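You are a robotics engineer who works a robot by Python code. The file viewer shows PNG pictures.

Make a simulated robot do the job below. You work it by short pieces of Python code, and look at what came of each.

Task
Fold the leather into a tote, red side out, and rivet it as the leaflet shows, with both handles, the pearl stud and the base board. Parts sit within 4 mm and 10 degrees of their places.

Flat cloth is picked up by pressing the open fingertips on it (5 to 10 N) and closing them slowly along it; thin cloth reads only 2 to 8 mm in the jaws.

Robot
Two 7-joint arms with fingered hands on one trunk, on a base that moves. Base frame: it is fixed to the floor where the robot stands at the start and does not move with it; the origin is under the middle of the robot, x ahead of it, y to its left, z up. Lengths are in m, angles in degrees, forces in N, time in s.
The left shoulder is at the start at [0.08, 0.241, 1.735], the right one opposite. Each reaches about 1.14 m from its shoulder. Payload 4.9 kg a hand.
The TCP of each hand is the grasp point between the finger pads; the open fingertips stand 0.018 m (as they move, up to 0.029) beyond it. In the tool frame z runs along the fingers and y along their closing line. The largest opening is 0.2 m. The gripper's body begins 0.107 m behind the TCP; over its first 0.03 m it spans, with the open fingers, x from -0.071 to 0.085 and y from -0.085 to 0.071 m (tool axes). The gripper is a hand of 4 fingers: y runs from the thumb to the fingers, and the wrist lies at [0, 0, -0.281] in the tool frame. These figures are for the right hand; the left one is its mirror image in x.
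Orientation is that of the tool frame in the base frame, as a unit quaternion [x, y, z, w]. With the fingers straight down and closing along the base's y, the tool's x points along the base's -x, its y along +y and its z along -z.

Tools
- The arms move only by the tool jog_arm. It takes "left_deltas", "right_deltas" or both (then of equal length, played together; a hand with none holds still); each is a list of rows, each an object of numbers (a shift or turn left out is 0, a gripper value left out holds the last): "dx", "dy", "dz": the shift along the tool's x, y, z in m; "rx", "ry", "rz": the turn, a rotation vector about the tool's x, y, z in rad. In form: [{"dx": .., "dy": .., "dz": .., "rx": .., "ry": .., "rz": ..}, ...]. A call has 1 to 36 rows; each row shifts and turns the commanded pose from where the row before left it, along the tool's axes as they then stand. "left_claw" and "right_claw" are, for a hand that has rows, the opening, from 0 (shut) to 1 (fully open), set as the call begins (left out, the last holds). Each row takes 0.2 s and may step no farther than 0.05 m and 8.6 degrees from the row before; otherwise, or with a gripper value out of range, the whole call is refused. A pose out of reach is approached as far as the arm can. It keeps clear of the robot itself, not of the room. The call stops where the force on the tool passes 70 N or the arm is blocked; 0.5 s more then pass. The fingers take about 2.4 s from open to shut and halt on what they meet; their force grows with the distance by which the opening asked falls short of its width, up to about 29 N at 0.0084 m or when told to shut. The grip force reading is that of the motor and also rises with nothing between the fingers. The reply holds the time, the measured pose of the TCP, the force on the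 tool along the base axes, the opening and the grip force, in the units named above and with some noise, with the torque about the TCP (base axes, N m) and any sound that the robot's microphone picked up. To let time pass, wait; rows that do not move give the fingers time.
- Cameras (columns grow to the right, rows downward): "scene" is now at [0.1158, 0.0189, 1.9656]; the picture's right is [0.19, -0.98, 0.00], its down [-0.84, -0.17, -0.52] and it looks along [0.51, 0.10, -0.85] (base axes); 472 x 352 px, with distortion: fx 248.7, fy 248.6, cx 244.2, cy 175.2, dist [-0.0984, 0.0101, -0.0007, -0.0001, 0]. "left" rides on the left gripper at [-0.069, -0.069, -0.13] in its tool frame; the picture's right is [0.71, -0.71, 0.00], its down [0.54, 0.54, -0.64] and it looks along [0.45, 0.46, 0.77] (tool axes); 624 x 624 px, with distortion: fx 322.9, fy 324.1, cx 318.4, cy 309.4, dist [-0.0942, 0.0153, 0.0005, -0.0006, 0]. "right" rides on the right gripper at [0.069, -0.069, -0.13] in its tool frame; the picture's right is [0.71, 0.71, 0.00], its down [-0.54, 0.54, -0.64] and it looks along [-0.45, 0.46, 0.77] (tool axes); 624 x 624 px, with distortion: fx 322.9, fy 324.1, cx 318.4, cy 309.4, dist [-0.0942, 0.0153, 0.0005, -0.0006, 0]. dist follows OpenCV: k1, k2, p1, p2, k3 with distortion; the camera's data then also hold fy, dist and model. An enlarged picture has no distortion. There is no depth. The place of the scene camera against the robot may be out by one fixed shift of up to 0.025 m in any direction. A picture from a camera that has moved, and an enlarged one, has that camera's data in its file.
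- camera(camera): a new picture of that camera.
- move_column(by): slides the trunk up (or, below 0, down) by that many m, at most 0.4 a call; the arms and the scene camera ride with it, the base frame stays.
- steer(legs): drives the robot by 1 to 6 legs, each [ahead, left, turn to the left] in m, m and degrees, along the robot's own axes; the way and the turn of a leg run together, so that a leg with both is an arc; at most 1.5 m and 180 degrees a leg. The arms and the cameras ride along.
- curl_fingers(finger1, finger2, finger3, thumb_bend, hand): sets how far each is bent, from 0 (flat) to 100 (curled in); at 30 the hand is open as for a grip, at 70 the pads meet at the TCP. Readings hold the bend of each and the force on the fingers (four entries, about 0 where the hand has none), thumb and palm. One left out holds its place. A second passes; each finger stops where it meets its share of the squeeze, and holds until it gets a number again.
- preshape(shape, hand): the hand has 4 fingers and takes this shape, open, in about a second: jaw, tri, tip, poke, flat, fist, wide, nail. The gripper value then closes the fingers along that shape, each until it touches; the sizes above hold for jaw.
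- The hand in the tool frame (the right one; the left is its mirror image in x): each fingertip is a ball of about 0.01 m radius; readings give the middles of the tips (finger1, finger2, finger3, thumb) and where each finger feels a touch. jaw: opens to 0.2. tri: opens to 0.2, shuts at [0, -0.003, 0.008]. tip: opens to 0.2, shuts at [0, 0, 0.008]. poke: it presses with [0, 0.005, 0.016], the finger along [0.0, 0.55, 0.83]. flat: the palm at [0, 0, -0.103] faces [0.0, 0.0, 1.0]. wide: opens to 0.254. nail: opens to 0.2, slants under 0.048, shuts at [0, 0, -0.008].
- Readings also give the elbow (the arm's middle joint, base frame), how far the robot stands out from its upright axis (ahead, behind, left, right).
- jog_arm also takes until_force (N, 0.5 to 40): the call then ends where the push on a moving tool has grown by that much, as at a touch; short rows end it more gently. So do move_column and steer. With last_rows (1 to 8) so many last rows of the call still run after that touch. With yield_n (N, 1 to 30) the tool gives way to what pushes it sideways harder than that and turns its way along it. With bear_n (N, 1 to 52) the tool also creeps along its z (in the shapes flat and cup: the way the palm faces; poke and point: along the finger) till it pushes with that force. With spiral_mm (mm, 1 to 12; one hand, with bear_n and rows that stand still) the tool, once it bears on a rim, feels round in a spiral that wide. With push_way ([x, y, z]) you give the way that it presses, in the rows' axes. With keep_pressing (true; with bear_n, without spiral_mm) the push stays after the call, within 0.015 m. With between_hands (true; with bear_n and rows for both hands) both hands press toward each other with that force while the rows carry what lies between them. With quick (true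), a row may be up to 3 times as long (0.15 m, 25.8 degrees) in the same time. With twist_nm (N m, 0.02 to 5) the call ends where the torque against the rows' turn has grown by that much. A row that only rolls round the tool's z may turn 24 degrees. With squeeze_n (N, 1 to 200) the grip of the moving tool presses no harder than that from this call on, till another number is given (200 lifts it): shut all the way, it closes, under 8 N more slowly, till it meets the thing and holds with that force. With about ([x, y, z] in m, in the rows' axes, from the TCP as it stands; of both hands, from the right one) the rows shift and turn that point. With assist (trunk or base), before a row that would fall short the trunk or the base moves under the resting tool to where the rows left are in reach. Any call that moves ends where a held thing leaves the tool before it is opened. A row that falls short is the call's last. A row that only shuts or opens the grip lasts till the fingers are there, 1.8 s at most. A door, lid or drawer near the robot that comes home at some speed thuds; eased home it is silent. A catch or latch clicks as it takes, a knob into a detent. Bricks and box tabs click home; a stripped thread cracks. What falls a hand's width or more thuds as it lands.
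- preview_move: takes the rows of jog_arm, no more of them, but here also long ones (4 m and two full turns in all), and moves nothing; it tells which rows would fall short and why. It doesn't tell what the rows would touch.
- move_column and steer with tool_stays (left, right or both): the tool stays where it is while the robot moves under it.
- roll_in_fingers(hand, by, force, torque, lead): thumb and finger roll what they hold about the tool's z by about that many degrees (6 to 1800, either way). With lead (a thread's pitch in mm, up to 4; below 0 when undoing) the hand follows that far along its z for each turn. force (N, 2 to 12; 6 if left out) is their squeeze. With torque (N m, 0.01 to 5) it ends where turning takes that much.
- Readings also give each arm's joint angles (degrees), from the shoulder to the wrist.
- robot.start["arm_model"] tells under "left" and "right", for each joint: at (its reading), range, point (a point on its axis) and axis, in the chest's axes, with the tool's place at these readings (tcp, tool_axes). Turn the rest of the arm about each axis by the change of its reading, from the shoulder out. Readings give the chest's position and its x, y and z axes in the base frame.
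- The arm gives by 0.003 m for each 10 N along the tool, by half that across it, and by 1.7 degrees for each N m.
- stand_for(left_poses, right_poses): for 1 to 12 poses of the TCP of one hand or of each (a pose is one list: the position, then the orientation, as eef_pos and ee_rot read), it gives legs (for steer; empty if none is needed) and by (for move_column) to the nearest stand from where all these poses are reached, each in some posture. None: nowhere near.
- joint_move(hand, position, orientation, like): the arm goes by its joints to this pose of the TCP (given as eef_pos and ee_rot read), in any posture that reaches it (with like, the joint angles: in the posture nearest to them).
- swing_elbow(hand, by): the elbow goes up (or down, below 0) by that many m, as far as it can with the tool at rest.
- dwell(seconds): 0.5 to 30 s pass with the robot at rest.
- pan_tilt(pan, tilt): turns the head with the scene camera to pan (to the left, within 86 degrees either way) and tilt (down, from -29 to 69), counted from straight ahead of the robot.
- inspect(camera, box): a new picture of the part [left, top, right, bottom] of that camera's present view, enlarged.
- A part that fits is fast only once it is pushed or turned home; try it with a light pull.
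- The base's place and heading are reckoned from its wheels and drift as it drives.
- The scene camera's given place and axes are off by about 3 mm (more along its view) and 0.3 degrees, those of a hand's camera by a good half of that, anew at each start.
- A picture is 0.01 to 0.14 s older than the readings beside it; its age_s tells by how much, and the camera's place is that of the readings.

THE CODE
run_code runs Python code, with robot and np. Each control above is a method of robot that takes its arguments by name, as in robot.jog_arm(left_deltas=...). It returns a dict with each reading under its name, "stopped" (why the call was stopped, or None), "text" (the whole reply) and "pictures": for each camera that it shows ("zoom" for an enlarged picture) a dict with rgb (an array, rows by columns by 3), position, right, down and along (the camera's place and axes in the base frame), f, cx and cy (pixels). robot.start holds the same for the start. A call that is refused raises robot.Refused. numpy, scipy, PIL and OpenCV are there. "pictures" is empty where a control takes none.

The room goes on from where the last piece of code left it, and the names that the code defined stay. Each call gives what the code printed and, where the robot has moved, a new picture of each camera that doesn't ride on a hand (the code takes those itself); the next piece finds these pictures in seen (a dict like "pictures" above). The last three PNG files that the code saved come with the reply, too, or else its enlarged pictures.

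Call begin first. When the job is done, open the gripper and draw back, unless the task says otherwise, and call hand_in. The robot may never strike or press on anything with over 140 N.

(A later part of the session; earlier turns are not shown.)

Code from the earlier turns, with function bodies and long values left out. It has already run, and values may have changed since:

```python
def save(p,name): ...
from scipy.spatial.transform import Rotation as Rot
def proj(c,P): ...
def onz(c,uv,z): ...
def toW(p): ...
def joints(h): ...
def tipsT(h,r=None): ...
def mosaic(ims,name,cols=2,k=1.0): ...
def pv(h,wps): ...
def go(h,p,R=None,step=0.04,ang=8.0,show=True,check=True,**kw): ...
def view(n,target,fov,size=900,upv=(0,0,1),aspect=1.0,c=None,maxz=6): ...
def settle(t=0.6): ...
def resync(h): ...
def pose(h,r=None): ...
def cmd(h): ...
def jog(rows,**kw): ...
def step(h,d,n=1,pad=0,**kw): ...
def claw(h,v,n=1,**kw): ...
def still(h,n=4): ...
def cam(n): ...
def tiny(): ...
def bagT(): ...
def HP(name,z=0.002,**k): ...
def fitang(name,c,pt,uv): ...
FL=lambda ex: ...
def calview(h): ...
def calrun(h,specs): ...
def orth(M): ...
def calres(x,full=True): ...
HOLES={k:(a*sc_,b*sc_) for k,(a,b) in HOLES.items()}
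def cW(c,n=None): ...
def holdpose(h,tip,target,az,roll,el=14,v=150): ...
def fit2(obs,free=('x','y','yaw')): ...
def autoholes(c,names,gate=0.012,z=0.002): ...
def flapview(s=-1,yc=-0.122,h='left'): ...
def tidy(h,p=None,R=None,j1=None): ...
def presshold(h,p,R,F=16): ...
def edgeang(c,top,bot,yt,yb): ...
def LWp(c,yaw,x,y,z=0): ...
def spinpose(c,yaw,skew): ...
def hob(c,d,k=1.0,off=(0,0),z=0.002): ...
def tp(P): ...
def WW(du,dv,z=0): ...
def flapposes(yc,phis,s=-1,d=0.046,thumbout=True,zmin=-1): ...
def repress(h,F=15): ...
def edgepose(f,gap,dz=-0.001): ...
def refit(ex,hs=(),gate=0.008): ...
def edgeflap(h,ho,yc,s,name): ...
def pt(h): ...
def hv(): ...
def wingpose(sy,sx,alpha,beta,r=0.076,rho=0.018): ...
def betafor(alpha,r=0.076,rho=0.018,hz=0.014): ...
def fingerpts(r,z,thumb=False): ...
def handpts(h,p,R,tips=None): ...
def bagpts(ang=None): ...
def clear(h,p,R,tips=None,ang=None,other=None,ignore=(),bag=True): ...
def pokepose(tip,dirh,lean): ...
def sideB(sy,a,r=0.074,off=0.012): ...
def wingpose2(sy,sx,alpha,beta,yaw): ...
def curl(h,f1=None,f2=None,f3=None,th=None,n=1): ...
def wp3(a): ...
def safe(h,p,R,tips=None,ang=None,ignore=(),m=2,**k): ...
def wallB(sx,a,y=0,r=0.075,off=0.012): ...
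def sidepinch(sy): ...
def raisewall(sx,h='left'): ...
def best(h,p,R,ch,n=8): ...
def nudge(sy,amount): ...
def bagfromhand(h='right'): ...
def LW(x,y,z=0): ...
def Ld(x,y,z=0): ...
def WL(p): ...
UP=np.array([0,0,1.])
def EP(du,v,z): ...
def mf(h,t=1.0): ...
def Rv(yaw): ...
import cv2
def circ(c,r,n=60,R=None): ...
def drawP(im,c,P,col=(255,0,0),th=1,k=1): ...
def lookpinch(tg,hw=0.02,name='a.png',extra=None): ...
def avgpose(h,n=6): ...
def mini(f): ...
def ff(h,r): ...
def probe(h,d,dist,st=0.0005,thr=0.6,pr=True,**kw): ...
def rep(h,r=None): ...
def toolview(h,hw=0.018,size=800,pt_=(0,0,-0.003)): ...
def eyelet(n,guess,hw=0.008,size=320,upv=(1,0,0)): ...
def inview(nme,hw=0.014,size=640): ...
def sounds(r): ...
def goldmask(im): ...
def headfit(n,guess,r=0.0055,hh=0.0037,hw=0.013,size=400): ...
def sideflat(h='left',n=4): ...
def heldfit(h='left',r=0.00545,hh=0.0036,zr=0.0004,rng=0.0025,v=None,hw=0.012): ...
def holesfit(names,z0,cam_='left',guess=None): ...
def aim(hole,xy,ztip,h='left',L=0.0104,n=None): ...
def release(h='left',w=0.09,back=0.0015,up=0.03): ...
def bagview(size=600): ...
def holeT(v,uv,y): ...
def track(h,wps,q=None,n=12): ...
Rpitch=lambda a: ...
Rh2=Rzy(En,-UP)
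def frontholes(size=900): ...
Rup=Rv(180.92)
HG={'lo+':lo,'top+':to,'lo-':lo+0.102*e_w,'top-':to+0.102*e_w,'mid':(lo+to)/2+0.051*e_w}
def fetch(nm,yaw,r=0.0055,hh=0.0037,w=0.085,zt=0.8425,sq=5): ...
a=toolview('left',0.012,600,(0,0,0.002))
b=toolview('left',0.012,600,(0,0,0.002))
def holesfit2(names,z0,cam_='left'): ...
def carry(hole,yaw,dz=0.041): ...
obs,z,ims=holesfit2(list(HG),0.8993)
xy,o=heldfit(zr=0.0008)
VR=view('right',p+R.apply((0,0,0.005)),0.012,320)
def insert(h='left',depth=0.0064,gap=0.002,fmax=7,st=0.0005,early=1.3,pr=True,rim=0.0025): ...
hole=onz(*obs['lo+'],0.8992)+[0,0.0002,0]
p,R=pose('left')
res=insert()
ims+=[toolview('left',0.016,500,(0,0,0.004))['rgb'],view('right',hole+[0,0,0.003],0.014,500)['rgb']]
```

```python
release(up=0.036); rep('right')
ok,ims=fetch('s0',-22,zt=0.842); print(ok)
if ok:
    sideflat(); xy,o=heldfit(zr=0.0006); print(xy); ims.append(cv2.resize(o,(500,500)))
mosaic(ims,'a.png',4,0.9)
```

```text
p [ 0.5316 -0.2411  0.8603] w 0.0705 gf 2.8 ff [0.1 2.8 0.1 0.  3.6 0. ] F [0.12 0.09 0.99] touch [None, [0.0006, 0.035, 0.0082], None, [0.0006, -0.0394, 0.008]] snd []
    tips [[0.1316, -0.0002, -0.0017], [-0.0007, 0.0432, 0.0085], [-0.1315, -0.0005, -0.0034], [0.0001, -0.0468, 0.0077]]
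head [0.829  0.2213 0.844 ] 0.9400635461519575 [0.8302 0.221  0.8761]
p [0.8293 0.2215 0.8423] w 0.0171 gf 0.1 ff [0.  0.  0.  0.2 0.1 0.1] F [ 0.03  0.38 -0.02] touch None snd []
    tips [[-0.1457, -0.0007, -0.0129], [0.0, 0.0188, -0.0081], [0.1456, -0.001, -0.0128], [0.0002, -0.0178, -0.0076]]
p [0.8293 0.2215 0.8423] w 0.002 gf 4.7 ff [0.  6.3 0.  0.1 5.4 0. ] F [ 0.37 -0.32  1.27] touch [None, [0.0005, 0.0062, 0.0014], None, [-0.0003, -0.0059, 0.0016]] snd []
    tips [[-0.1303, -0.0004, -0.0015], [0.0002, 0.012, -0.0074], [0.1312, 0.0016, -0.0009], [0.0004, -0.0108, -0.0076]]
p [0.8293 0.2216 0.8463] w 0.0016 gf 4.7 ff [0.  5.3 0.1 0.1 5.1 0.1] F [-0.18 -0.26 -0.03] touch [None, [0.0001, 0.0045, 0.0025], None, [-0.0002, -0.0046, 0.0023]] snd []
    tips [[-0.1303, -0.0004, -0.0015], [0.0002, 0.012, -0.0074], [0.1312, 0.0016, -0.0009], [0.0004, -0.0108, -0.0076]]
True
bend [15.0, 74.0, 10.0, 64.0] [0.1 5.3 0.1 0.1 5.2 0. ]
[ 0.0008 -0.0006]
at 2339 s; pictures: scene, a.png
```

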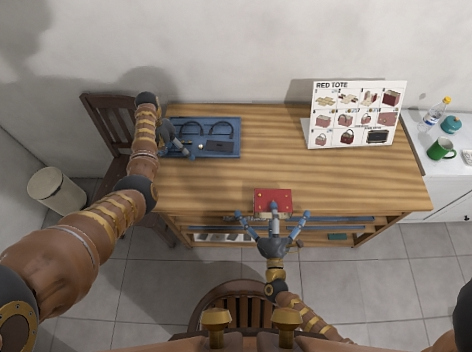

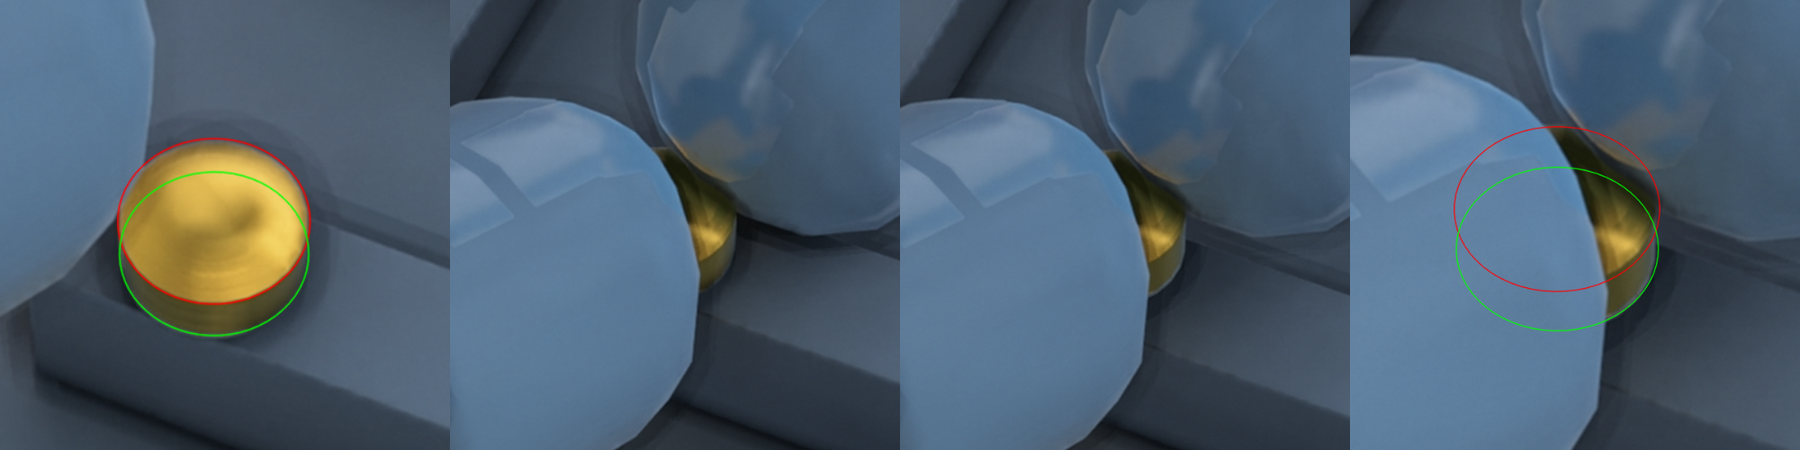

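```python
sideflat(n=3)
carry(HG['lo-'],10,0.043); rep('left')
obs,z,ims=holesfit2(['lo-','top-','mid'],0.8993)
xy,o=heldfit(zr=0.0009); print(xy,cmd('left')[0])
p,R=pose('left'); VR=view('right',p+R.apply((0,0,0.005)),0.012,320)
mosaic(ims+[cv2.resize(o,(320,320)),VR['rgb']],'a.png',5,1)
```

```text
bend [15.0, 74.0, 3.0, 64.0] [0.  5.4 0.  0.  5.1 0. ]
p [ 0.5794 -0.2908  0.9424] w 0.1161 gf 5.1 ff [0.1 5.3 0.  0.  5.1 0. ] F [ 0.35 -0.01  0.32] touch [None, [0.001, 0.0056, 0.002], None, [0.0004, -0.0054, 0.0021]] snd []
    tips [[-0.1303, -0.0004, -0.0015], [0.0002, 0.012, -0.0074], [0.1399, 0.0004, -0.0103], [0.0004, -0.0108, -0.0076]]
z fit 0.9002 {'lo-': [0.5831, -0.2916, 0.8993], 'top-': [0.5348, -0.2926, 0.8993]}
[ 0.0009 -0.0008] [ 0.5794 -0.2908  0.9424]
at 2355 s; pictures: scene, a.png
```

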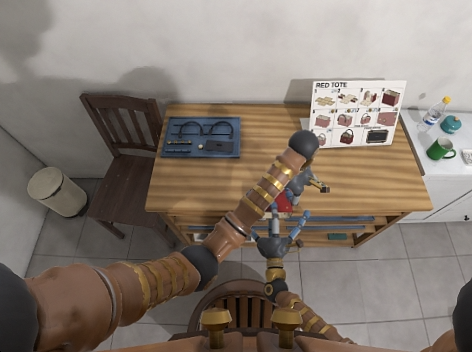

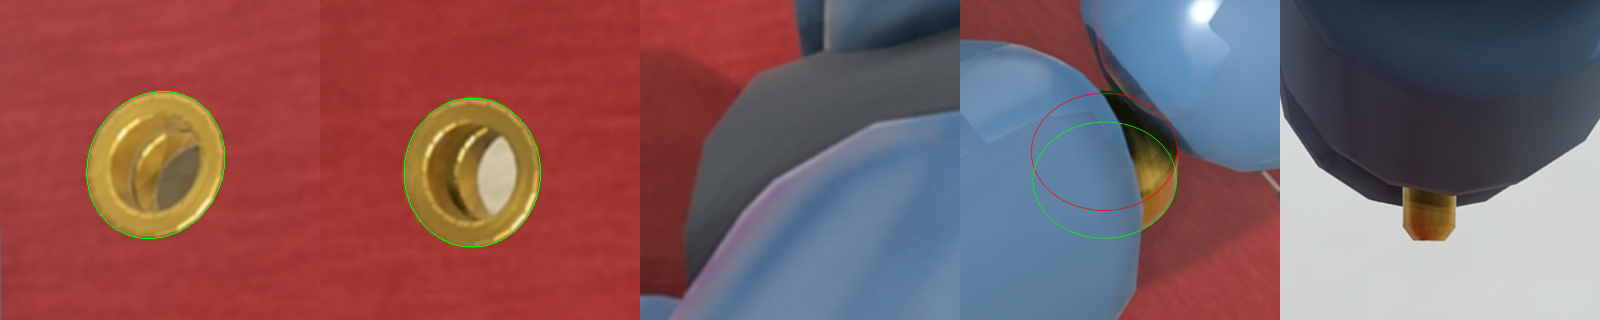

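```python
hole=onz(*obs['lo-'],0.8996)+[0,-0.0001,0]
xy=np.array([0.0010,-0.0006])
aim(hole,xy,0.002,L=0.011)
ims=[toolview('left',0.016,600,(0,0,0.004))['rgb'],view('right',hole+[0,0,0.003],0.01,600)['rgb']]
mosaic(ims,'a.png',2,1); rep('left')
```

```text
p [ 0.5846 -0.2923  0.9127] w 0.1161 gf 5.2 ff [0.  5.1 0.  0.  5.  0. ] F [-0.15  0.04  0.37] touch [None, [0.0015, 0.0059, 0.0018], None, [0.0006, -0.0053, 0.0016]] snd []
    tips [[-0.1303, -0.0004, -0.0015], [0.0002, 0.012, -0.0074], [0.1399, 0.0004, -0.0103], [0.0004, -0.0108, -0.0076]]
at 2357 s; pictures: scene, a.png
```

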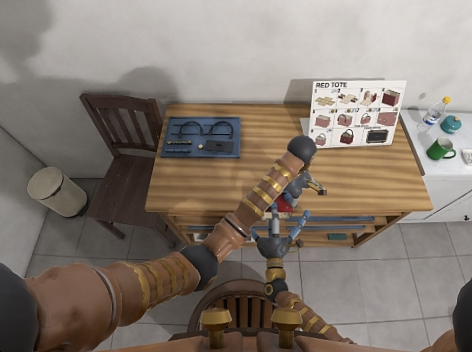

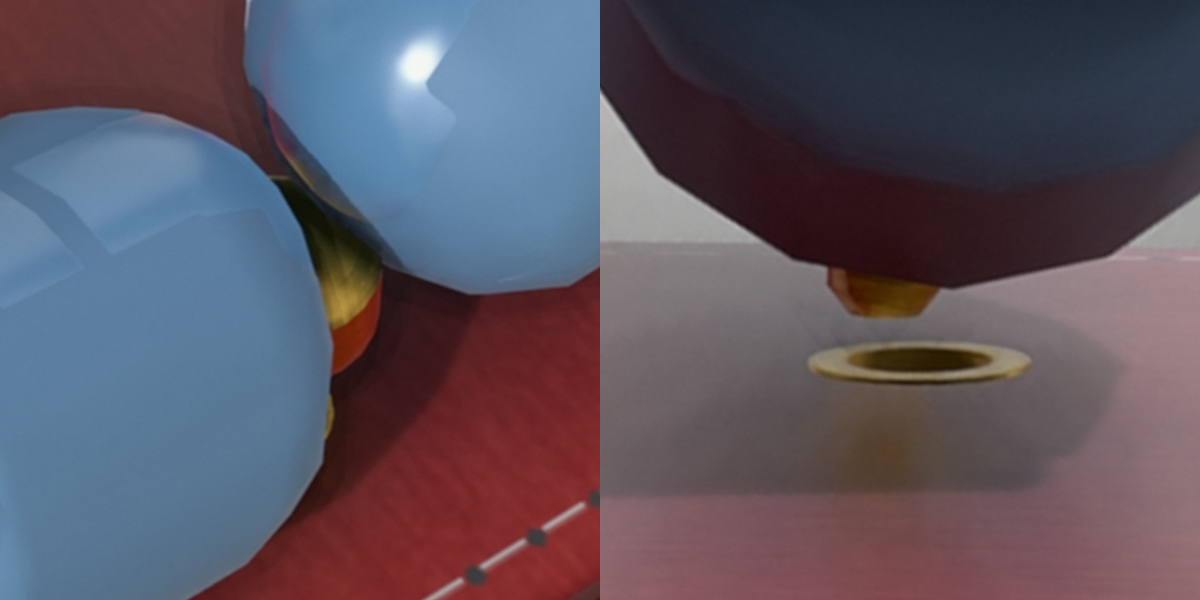

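```python
print(joints('left'))
step('left',(-0.0017,-0.00125,0),2,3)
ims=[toolview('left',0.016,600,(0,0,0.004))['rgb'],view('right',hole+[0,0,0.003],0.01,600)['rgb']]
mosaic(ims,'a.png',2,1); rep('left')
```

```text
[ -43.2   18.6    1.    85.4   -0.5 -103.7   51. ]
p [ 0.5834 -0.2933  0.9129] w 0.1161 gf 5.1 ff [0.  5.1 0.  0.  4.9 0. ] F [ 0.22 -0.07 -0.08] touch [None, [0.0015, 0.0051, 0.0019], None, [0.001, -0.0052, 0.0016]] snd []
    tips [[-0.1303, -0.0004, -0.0015], [0.0002, 0.012, -0.0074], [0.1399, 0.0004, -0.0103], [0.0004, -0.0108, -0.0076]]
at 2359 s; pictures: scene, a.png
```

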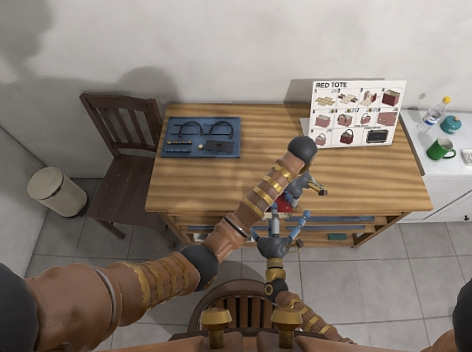

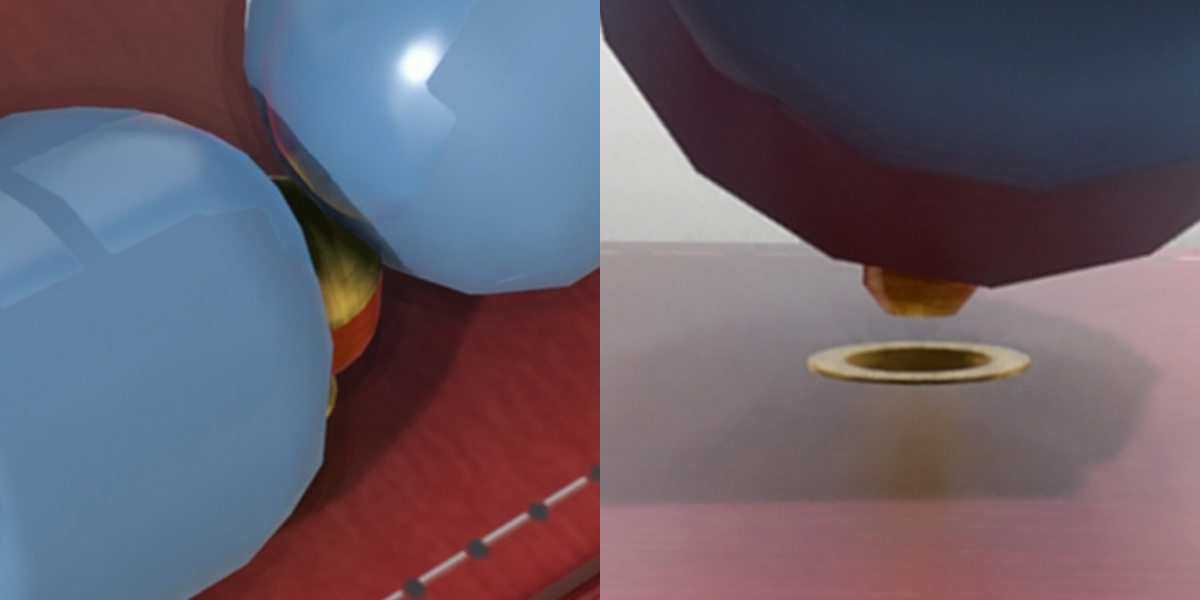

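```python
step('left',(-0.0006,0,0),1,3)
ims=[toolview('left',0.016,500,(0,0,0.004))['rgb'],view('right',hole+[0,0,0.003],0.01,500)['rgb']]
res=insert(); print(res)
ims+=[toolview('left',0.016,500,(0,0,0.004))['rgb'],view('right',hole+[0,0,0.003],0.01,500)['rgb']]
mosaic(ims,'a.png',2,1)
```

```text
in 1.5 F [ 0.3 -0.7 -0. ] ff [0.  5.5 0.  0.1 4.9 0. ] []
in 2.0 F [-0.  -0.3 -0.2] ff [0.  5.4 0.1 0.  4.9 0. ] []
in 2.5 F [ 0.  -0.1 -0.1] ff [0.1 5.3 0.1 0.1 4.8 0.1] []
in 4.0 F [-0.1 -0.3 -0.2] ff [0.  5.3 0.1 0.  4.9 0. ] []
in 4.5 F [ 0.2 -0.6  0. ] ff [0.1 5.5 0.  0.  5.  0. ] []
in 5.0 F [ 0.  -0.5  0.1] ff [0.  5.4 0.1 0.  4.9 0. ] []
in 5.5 F [ 0.6 -0.4  0.4] ff [0.1 5.6 0.  0.1 5.  0.1] []
in 6.0 F [ 0.1 -0.7  0.2] ff [0.  5.7 0.1 0.  5.1 0. ] []
in 6.5 F [ 0.3 -0.5  1.6] ff [0.  6.6 0.1 0.  5.5 0. ] []
in 7.0 F [ 0.1 -0.3  3.8] ff [0.  7.5 0.  0.  6.3 0. ] ['heard: snap']
('sound', 0.0070000000000000045, ['heard: snap'])
at 2377 s; pictures: scene, a.png
```

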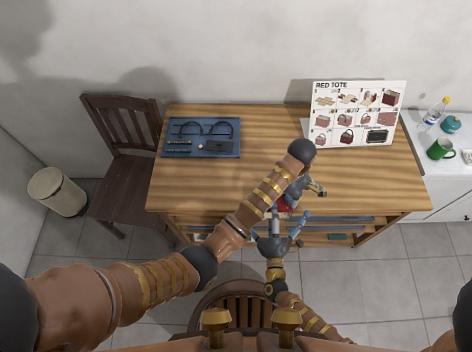

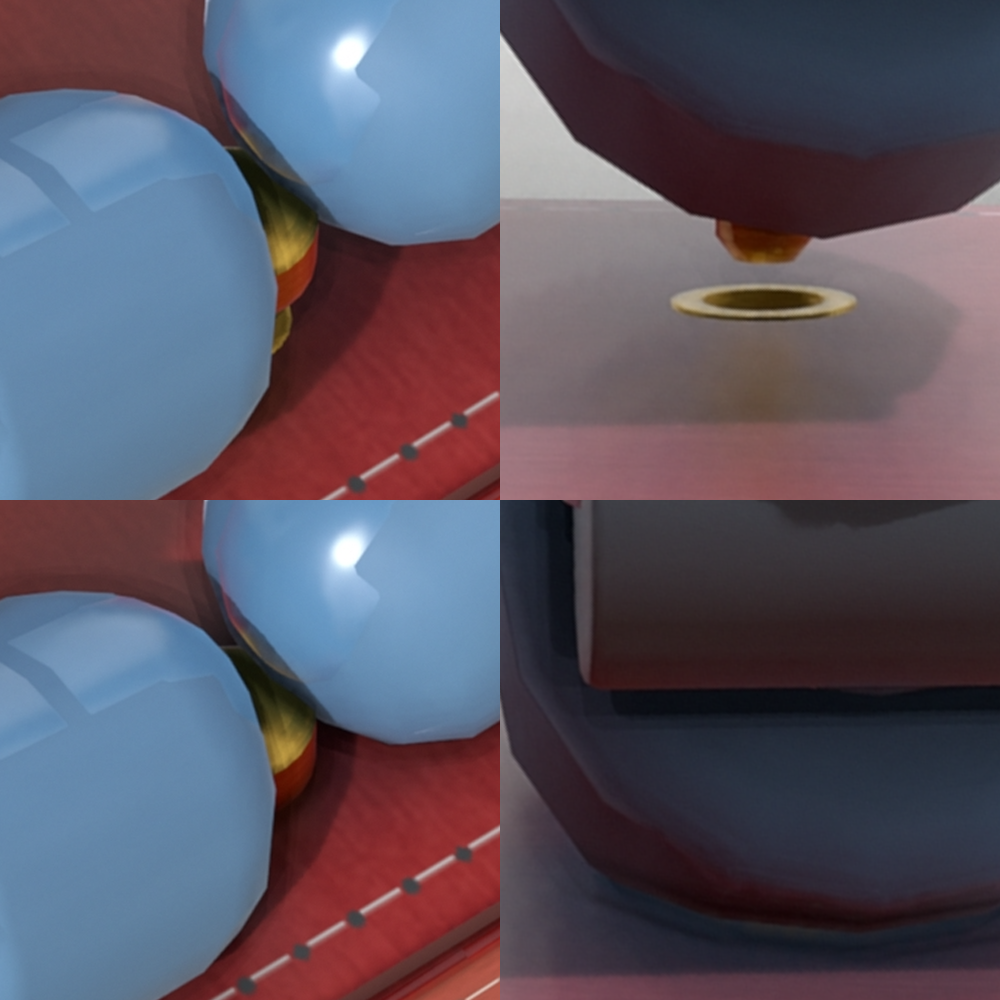

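```python
release(up=0.036)
go('left',(0.70,-0.05,0.945),Rv(0),show=False)
go('left',(0.76,0.14,0.94),Rv(-10),show=False)
a=view('scene',(0.56,-0.24,0.88),0.1,700,upv=(1,0,0)); b=view('right',(0.55,-0.24,0.865),0.1,700)
mosaic([a['rgb'],b['rgb']],'a.png',2,1); rep('right')
save(view('scene',(0.98,-0.66,0.97),0.26,1300,aspect=1.4),'b.png')
```

```text
p [ 0.5316 -0.2411  0.8603] w 0.0707 gf 2.7 ff [0.  3.3 0.  0.  3.  0. ] F [0.21 0.34 0.23] touch [None, [-0.0001, 0.0349, 0.008], None, [0.0001, -0.0392, 0.0081]] snd []
    tips [[0.1316, -0.0002, -0.0017], [0.0002, 0.0416, 0.0069], [-0.1315, -0.0005, -0.0034], [0.0001, -0.0468, 0.0077]]
at 2386 s; pictures: scene, a.png, b.png
```

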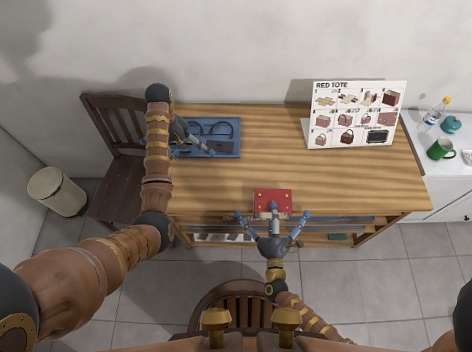

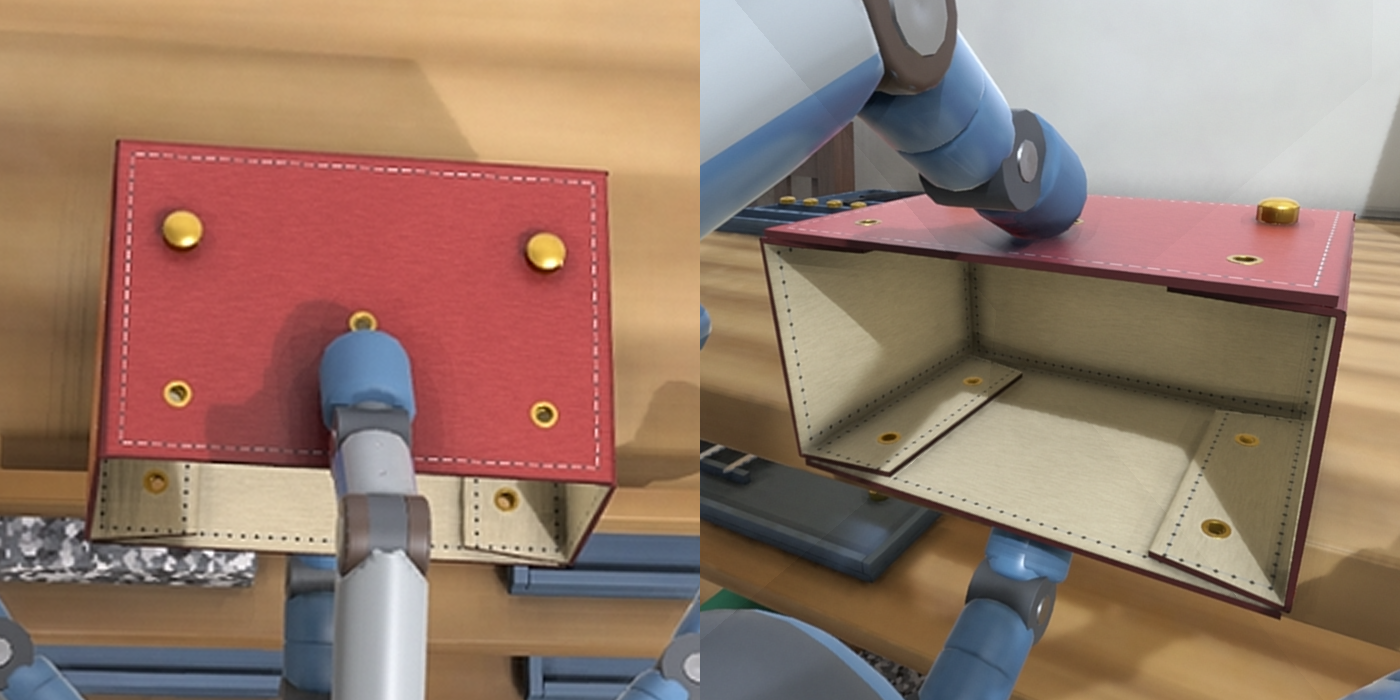

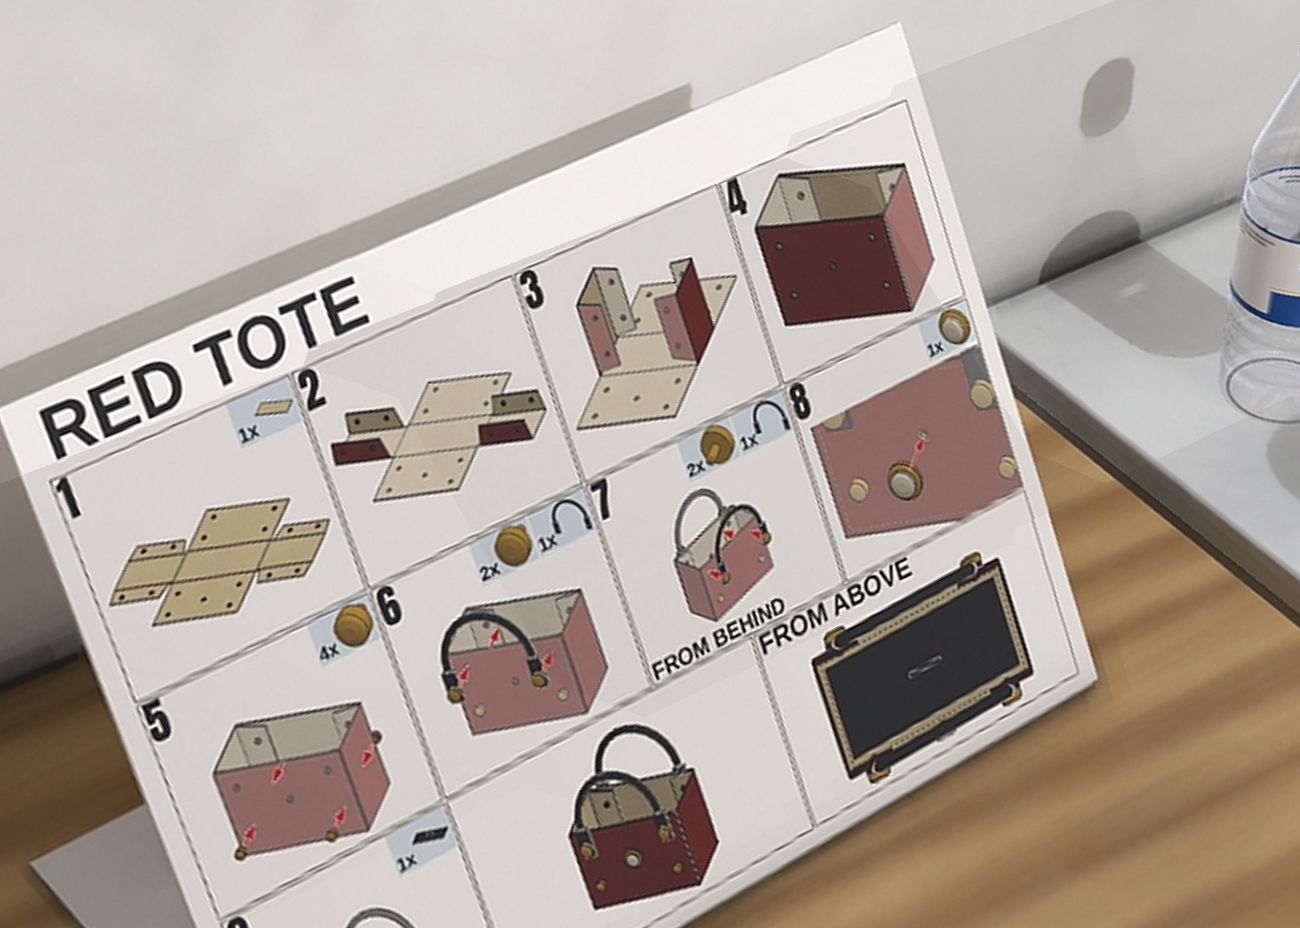

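```python
step('right',(0,0,0.03),8,1); resync('right')
W4=[((0.56,-0.24,0.92),Rpitch(30)*Rh2),((0.62,-0.24,0.93),Rpitch(60)*Rh2),((0.67,-0.26,0.925),Rup),((0.67,-0.26,0.925),Rv(90)),((0.665,-0.26,0.92),Rv(0))]
print(pv('right',W4)[:100])
for w in W4:
    go('right',w[0],w[1],step=0.015,ang=5,show=False); print(joints('right'))
go('right',(0.665,-0.26,0.906),Rv(0),step=0.004,show=False)
for i in range(24):
    r=step('right',(0,0,-0.0007),1,3); F=toW(r['right_mean force'])
    if F[2]>0.6: break
rep('right',r)
b=bagview(660)['rgb']; mosaic([frontholes(),b],'a.png',2,1)
```

```text
every row is in reach
right fingertips at the last pose, as now bent (base frame): [[0.663, 0.141, 0
[ -16.7  -31.7  -10.2  115.5  -47.8  -34.2 -129.2]
[ -21.5  -11.8    0.   118.2  -10.9  -78.1 -158.9]
[ -16.2   11.4    4.8   97.3   -1.  -108.7 -168.6]
[ -23.1   11.5   12.9   97.3   -2.9 -108.3  -79.5]
[ -32.7   11.5   24.1   97.7   -4.6 -108.1    8.9]
p [ 0.6652 -0.2599  0.9019] w 0.0691 gf 3.1 ff [0.1 3.5 0.  0.  3.6 0. ] F [-0.38  1.19  0.67] touch [None, [0.0, 0.035, 0.0079], None, [-0.0005, -0.0384, 0.0077]] snd []
    tips [[0.1316, -0.0002, -0.0017], [-0.0002, 0.0434, 0.0073], [-0.1315, -0.0005, -0.0034], [0.0001, -0.0464, 0.0085]]
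at 2410 s; pictures: scene, a.png
```

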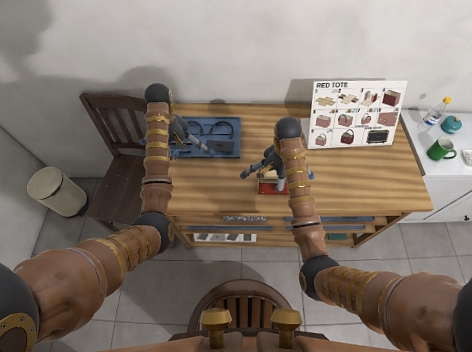

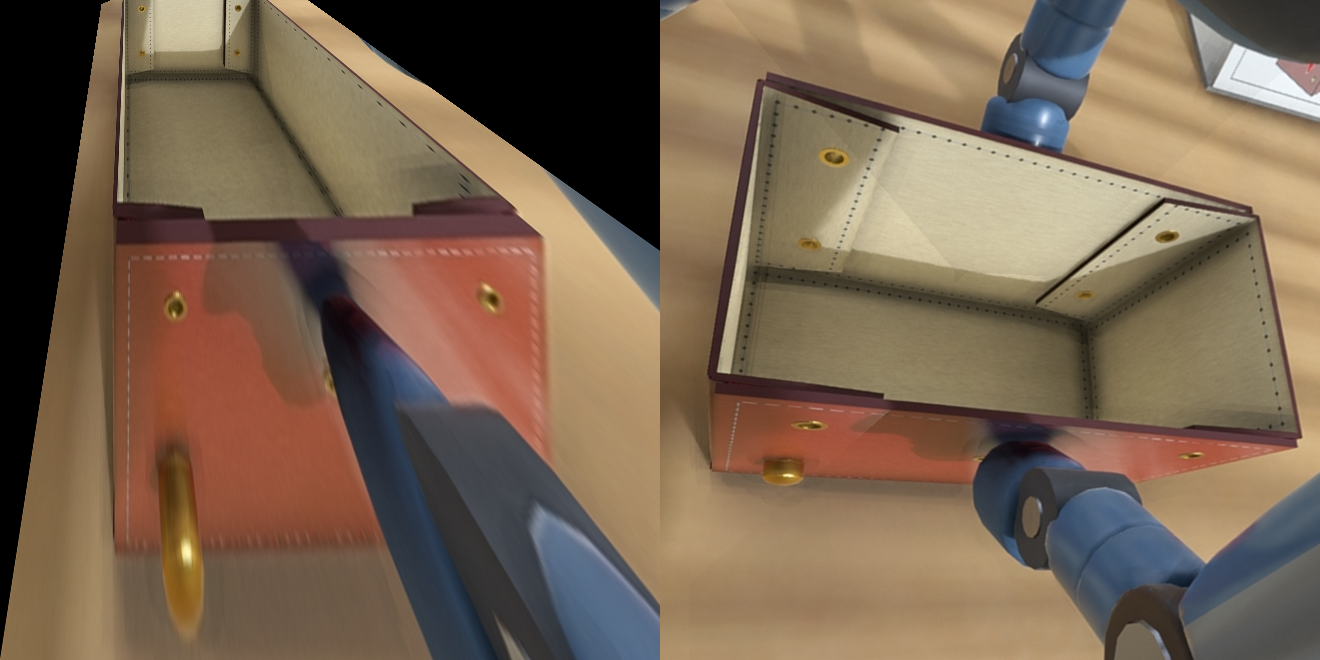

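```python
step('right',(0,0,0.0006),1,1)
claw('right',0.5,4); rep('right'); b1=bagview(660)
claw('right',1.0,4); rep('right')
step('right',(0,0,0.033),5,1)
go('right',(0.665,-0.26,0.935),Rv(90),show=False); settle(0.5); print(joints('right'))
b2=view('right',(0.665,-0.26,0.89),0.1,660,upv=(1,0,0))
mosaic([b1['rgb'],b2['rgb']],'a.png',2,1); print(tipsT('right'))
```

```text
p [ 0.6652 -0.2598  0.9024] w 0.0992 gf 0.0 ff [0.  0.  0.  0.  0.1 0.1] F [ 0.07 -0.17 -0.17] touch None snd []
    tips [[0.1463, 0.0002, -0.0132], [0.0007, 0.0603, 0.0094], [-0.1457, 0.0001, -0.0134], [-0.0001, -0.06, 0.009]]
p [ 0.6652 -0.2598  0.9024] w 0.2001 gf 0.0 ff [0.  0.1 0.1 0.  0.  0. ] F [-0.07  0.09  0.03] touch None snd []
    tips [[0.1463, 0.0002, -0.0132], [0.0001, 0.1102, 0.0076], [-0.1457, 0.0001, -0.0134], [-0.0005, -0.1091, 0.009]]
[ -21.9   11.2   11.5   99.3   -2.2 -110.   -79. ]
[[ 0.1463  0.0002 -0.0132]
 [ 0.0001  0.1102  0.0076]
 [-0.1457  0.0001 -0.0134]
 [-0.0005 -0.1091  0.009 ]]
at 2422 s; pictures: scene, a.png
```

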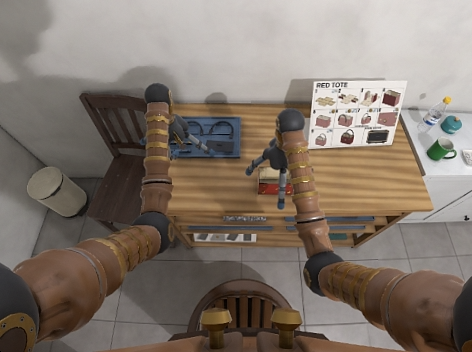

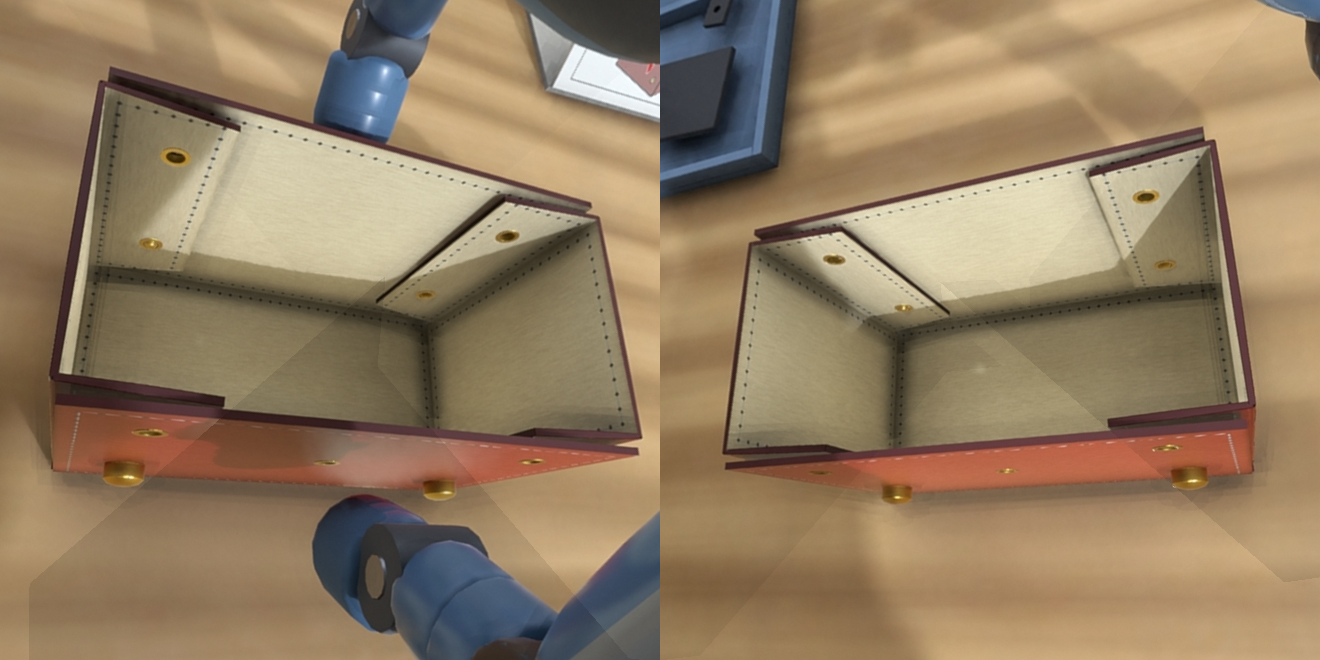

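```python
C=[onz(b2,(x-660,y),0.9155) for x,y in [(751,243),(723,452),(1214,141),(1255,404)]]
print(np.round(C,4)); cc=np.mean(C,0); lv=(C[0]+C[1]-C[2]-C[3])/2; yawb=np.degrees(np.arctan2(lv[1],lv[0])); print(cc,np.linalg.norm(lv),yawb)
Rs=Rv(yawb); eu=np.array([np.sin(np.radians(yawb)),-np.cos(np.radians(yawb)),0]); print(eu)
pg=np.array([cc[0],cc[1],0.82+0.078+0.008])+0.015*eu
go('right',pg+[0,0,0.028],Rs,show=False); go('right',pg,Rs,step=0.008,show=False)
claw('right',0.76,3); rep('right')
claw('right',0.60,3,squeeze_n=3); still('right',6); rep('right')
b=view('right',(cc[0],cc[1],0.89),0.1,660,upv=(1,0,0)); mosaic([b2['rgb'],b['rgb']],'a.png',2,1)
```

```text
[[ 0.6955 -0.1874  0.9155]
 [ 0.6285 -0.1876  0.9155]
 [ 0.6973 -0.3299  0.9155]
 [ 0.6304 -0.3309  0.9155]]
[ 0.6629 -0.259   0.9155] 0.14293454369835243 90.75479833097455
[0.9999 0.0132 0.    ]
p [ 0.6779 -0.259   0.9061] w 0.1526 gf 0.0 ff [0.1 0.  0.  0.  0.  0. ] F [-0.37 -0.08 -0.07] touch None snd []
    tips [[0.1463, 0.0002, -0.0132], [0.0001, 0.0853, 0.0088], [-0.1457, 0.0001, -0.0134], [-0.0002, -0.0863, 0.008]]
p [ 0.678  -0.2592  0.9068] w 0.1346 gf 3.1 ff [0.  2.3 0.  0.1 2.1 0. ] F [-0.05  0.15  0.15] touch [None, [-0.0004, 0.0671, 0.0078], None, [0.0007, -0.0713, 0.0099]] snd []
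    tips [[0.1319, 0.0008, -0.0026], [0.0004, 0.0753, 0.0074], [-0.1321, -0.0005, -0.0033], [-0.0001, -0.0796, 0.0073]]
at 2429 s; pictures: scene, a.png
```

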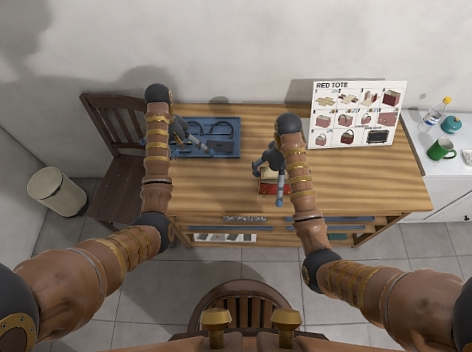

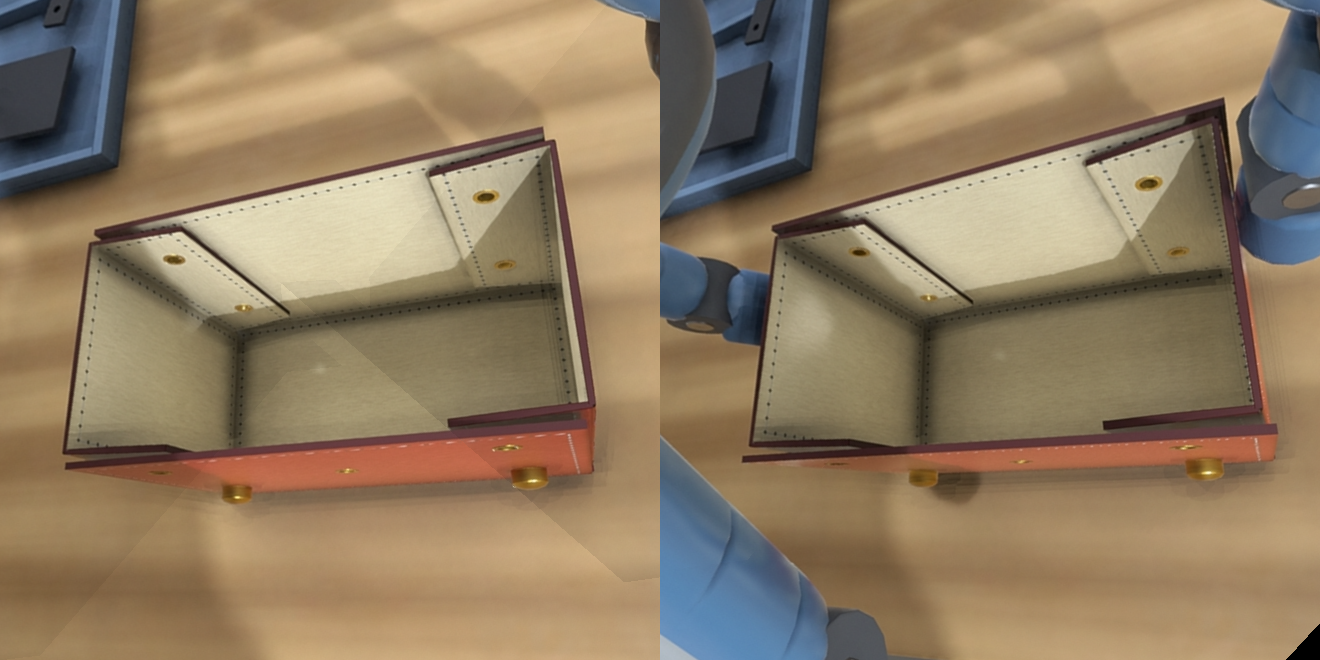

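```python
def arc(h,E,ax,a0,a1,rvec,Ft=1.2,da=5,gain=0.00025,pr=True,wt=0.8):
    """pinch centre moves about the edge E (axis ax); rvec = pinch - E at angle 0. Returns the new rvec."""
    rvec=np.array(rvec,float); n=int(np.ceil(abs(a1-a0)/da)); cur=Rot.from_rotvec(np.radians(a0)*ax).apply(rvec)
    for a in np.linspace(a0,a1,n+1)[1:]:
        new=Rot.from_rotvec(np.radians(a)*ax).apply(rvec)
        r=step(h,new-cur,2,3); cur=new
        F=toW(r[h+'_mean force']); er=new/np.linalg.norm(new); fr=F@er
        if pr: print(round(a),np.round(cmd(h)[0],4),np.round(F,1),round(fr,1),ff(h,r)[[1,4]],sounds(r))
        rvec*=1+np.clip((fr-Ft)*gain,-0.0007,0.0012)/np.linalg.norm(rvec)
        if np.linalg.norm(F)>7: print('high force'); break
    return rvec,a
axv=np.cross(UP,eu)
step('right',(0,0,-0.0006),1,3); rep('right')
E=np.array([cc[0],cc[1],0.82])+0.0367*eu
rv,a=arc('right',E,axv,0,35,-0.0217*eu+0.078*np.array(UP))
s=view('scene',E+[0,0,0.04],0.13,660,upv=(1,0,0)); b=view('right',E+[0,0,0.04],0.11,660,upv=(0,0,1)); mosaic([s['rgb'],b['rgb']],'a.png',2,1)
```

```text
p [ 0.678  -0.2592  0.9063] w 0.1346 gf 3.0 ff [0.  2.2 0.1 0.  2.6 0.1] F [ 0.05 -0.29  0.96] touch [None, [-0.0005, 0.0674, 0.0079], None, [0.0004, -0.0715, 0.0091]] snd []
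    tips [[0.1319, 0.0008, -0.0026], [0.0004, 0.0753, 0.0074], [-0.1321, -0.0005, -0.0033], [-0.0001, -0.0796, 0.0073]]
5 [ 0.6847 -0.259   0.9076] [-0.4 -0.2  1.3] 1.4 [2.3 2.6] []
10 [ 0.6916 -0.2589  0.9086] [-0.4 -0.3  1. ] 1.0 [2.4 2.6] []
15 [ 0.6986 -0.2587  0.9089] [-0.1  0.1 -1.1] -1.1 [2.5 2.5] []
20 [ 0.7056 -0.2586  0.9081] [ 0.2  0.6 -0.6] -0.6 [2.4 2.4] []
25 [ 0.7126 -0.2586  0.9068] [-0.1  0.1 -0.5] -0.5 [2.4 2.3] []
30 [ 0.7193 -0.2584  0.9052] [-0.8  1.1  1.7] 1.4 [2.7 2.2] []
35 [ 0.726  -0.2583  0.9032] [-0.5  0.6  3.6] 3.2 [2.9 2.3] []
at 2439 s; pictures: scene, a.png
```

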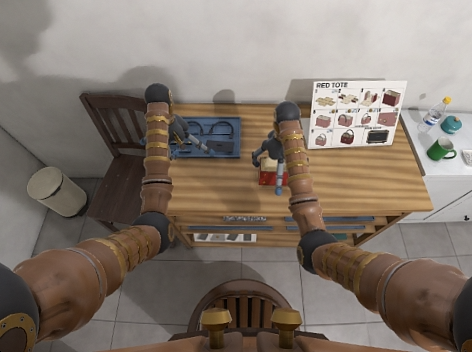

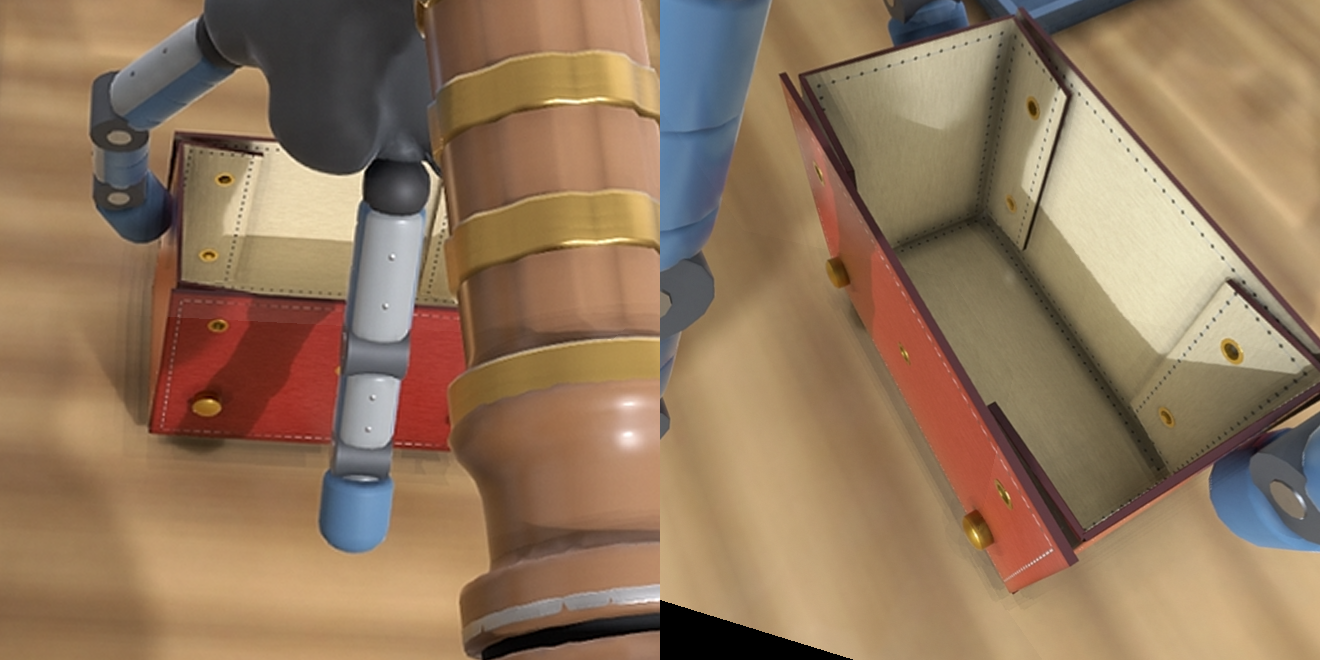

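```python
from scipy.optimize import least_squares
FEAT={}
for n in HOLES:
    FEAT[n]=np.array(WL(HP(n,0))); FEAT[n+'_i']=np.array(WL(HP(n,0.002)))
print({k:np.round(v,4).tolist() for k,v in FEAT.items() if not k.endswith('_i')})
def bagfit(obs,c0,R0):
    def res(x):
        R=Rot.from_rotvec(x[3:])*R0; return np.concatenate([(proj(v,c0+x[:3]+R.apply(FEAT[k]))-np.array(uv))/v['f']*np.linalg.norm(c0-v['position'])*1000 for v,k,uv in obs])
    s_=least_squares(res,np.zeros(6),loss='soft_l1',x_scale=[1,1,1,10,10,10])
    R=Rot.from_rotvec(s_.x[3:])*R0; c=c0+s_.x[:3]
    print('bag c',np.round(c,4),'x',np.round(R.apply((1,0,0)),3),'y',np.round(R.apply((0,1,0)),3),'z',np.round(R.apply((0,0,1)),3),'res mm',np.round(s_.fun,1))
    return c,R
ob=[(b,k,(x-660,y)) for k,(x,y) in {'F_topL':(819,172),'F_mid':(904,352),'F_topR':(1004,492),'LB_top_i':(1033,107),'LB_low_i':(1011,203),'RB_top_i':(1232,351),'RB_low_i':(1165,416)}.items()]
ob+=[(s,k,uv) for k,uv in {'F_topL':(217,325),'LB_top_i':(224,179),'LB_low_i':(208,255)}.items()]
BC,BR=bagfit(ob,np.array([0.69,-0.259,0.825]),Rot.from_euler('y',10,degrees=True))
p,R=pose('right'); print('pinch in bag',BR.inv().apply(p+R.apply((0,0,0.008))-BC)); print('edge',BC+BR.apply((0.0347,0,0)))
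tiny()
```

```text
{'F_topR': [-0.0367, -0.051, 0.0773], 'F_topL': [-0.0367, 0.051, 0.0773], 'F_mid': [-0.0367, 0.0, 0.0532], 'F_lowR': [-0.0367, -0.051, 0.0292], 'F_lowL': [-0.0367, 0.051, 0.0292], 'B_topR': [0.0367, -0.051, 0.0773], 'B_topL': [0.0367, 0.051, 0.0773], 'B_lowR': [0.0367, -0.051, 0.0292], 'B_lowL': [0.0367, 0.051, 0.0292], 'RF_top': [-0.0347, -0.0514, 0.0769], 'RF_low': [-0.0347, -0.0514, 0.029], 'RB_top': [0.0347, -0.0514, 0.0769], 'RB_low': [0.0347, -0.0514, 0.029], 'LF_top': [-0.0347, 0.0514, 0.0769], 'LF_low': [-0.0347, 0.0514, 0.029], 'LB_top': [0.0347, 0.0514, 0.0769], 'LB_low': [0.0347, 0.0514, 0.029]}
bag c [ 0.7008 -0.2611  0.8237] x [ 0.994 -0.004 -0.109] y [ 0.004  1.    -0.003] z [0.109 0.003 0.994] res mm [ 1.4 -0.1  0.3  0.1 -0.3  0.  -2.  -1.4 -0.6 -0.4  1.5  4.2  0.9  2.5 -0.6 -0.2 -2.8  0.6 -0.9  0.2]
pinch in bag [0.0172 0.0027 0.0754]
edge [ 0.7353 -0.2613  0.8199]
at 2439 s; pictures: tiny.png
```

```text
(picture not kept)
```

```python
def arc(h,ax,total,rvec,Ft=2.0,da=3,gain=0.00025,pr=True,Fend=None):
    rvec=np.array(rvec,float); n=int(np.ceil(abs(total)/da)); cur=rvec.copy(); fr=Ft
    for a in np.linspace(0,total,n+1)[1:]:
        new=Rot.from_rotvec(np.radians(a)*ax).apply(rvec)
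        r=step(h,new-cur,1,3); cur=new
        er=new/np.linalg.norm(new); Fw=np.array([0,0,0.8])
        F=toW(r[h+'_mean force']); fr=F@er
        tgt=Ft if Fend is None else Ft+(Fend-Ft)*a/total
        k=0
        while fr<tgt-1.4 and k<4 and er[2]>0.75:
            r=step(h,-er*0.0005,1,3); F=toW(r[h+'_mean force']); fr=F@er; rvec*=1-0.0005/np.linalg.norm(rvec); cur=cur-er*0.0005; k+=1
        if pr: print(round(a),np.round(cmd(h)[0],4),np.round(F,1),round(fr,1),k,ff(h,r)[[1,4]],sounds(r))
        rvec*=1+np.clip((fr-tgt)*gain,-0.0004,0.001)/np.linalg.norm(rvec)
        if np.linalg.norm(F)>7: print('high force'); break
    return cur
axv=np.array([0,1.,0])
rv=arc('right',axv,39,(-0.009,0,0.0752),Ft=2.5,Fend=1.0)
s=view('scene',(0.76,-0.26,0.86),0.13,660,upv=(1,0,0)); b=view('right',(0.76,-0.26,0.86),0.11,660,upv=(0,0,1)); mosaic([s['rgb'],b['rgb']],'a.png',2,1)
```

```text
3 [ 0.7299 -0.2583  0.9036] [-0.6 -0.4  3.1] 3.2 0 [2.6 3.2] []
6 [ 0.7339 -0.2583  0.9039] [-0.4 -0.5  2.7] 2.7 0 [2.5 3. ] []
9 [ 0.7379 -0.2583  0.904 ] [ 0.  -0.5  2.4] 2.3 0 [2.4 3. ] []
12 [ 0.7418 -0.2583  0.9038] [0.2 0.4 3. ] 3.0 0 [2.9 2.6] []
15 [ 0.7457 -0.2584  0.9036] [-0.1  0.7  2.3] 2.2 0 [3.  2.5] []
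18 [ 0.7497 -0.2584  0.903 ] [0.4 0.3 1.5] 1.5 0 [2.7 2.2] []
21 [ 0.7536 -0.2584  0.9021] [ 0.2 -0.4  1.2] 1.2 0 [2. 3.] []
24 [ 0.7574 -0.2584  0.9009] [0.4 0.1 2.2] 2.2 0 [2.3 2.9] []
27 [ 0.7612 -0.2585  0.8999] [ 0.1 -0.2  0.6] 0.6 0 [2.2 2.9] []
30 [ 0.7649 -0.2584  0.8984] [ 0.5 -0.9  1.2] 1.3 0 [2.1 3.1] []
33 [ 0.7685 -0.2584  0.8967] [0.6 0.6 1.4] 1.5 0 [3.1 2.5] []
36 [ 0.7721 -0.2585  0.8949] [0.8 0.7 0.8] 1.1 0 [3.  2.4] []
39 [ 0.7755 -0.2585  0.8929] [ 0.4 -0.1  0.8] 0.9 0 [3.  2.4] []
at 2451 s; pictures: scene, a.png
```

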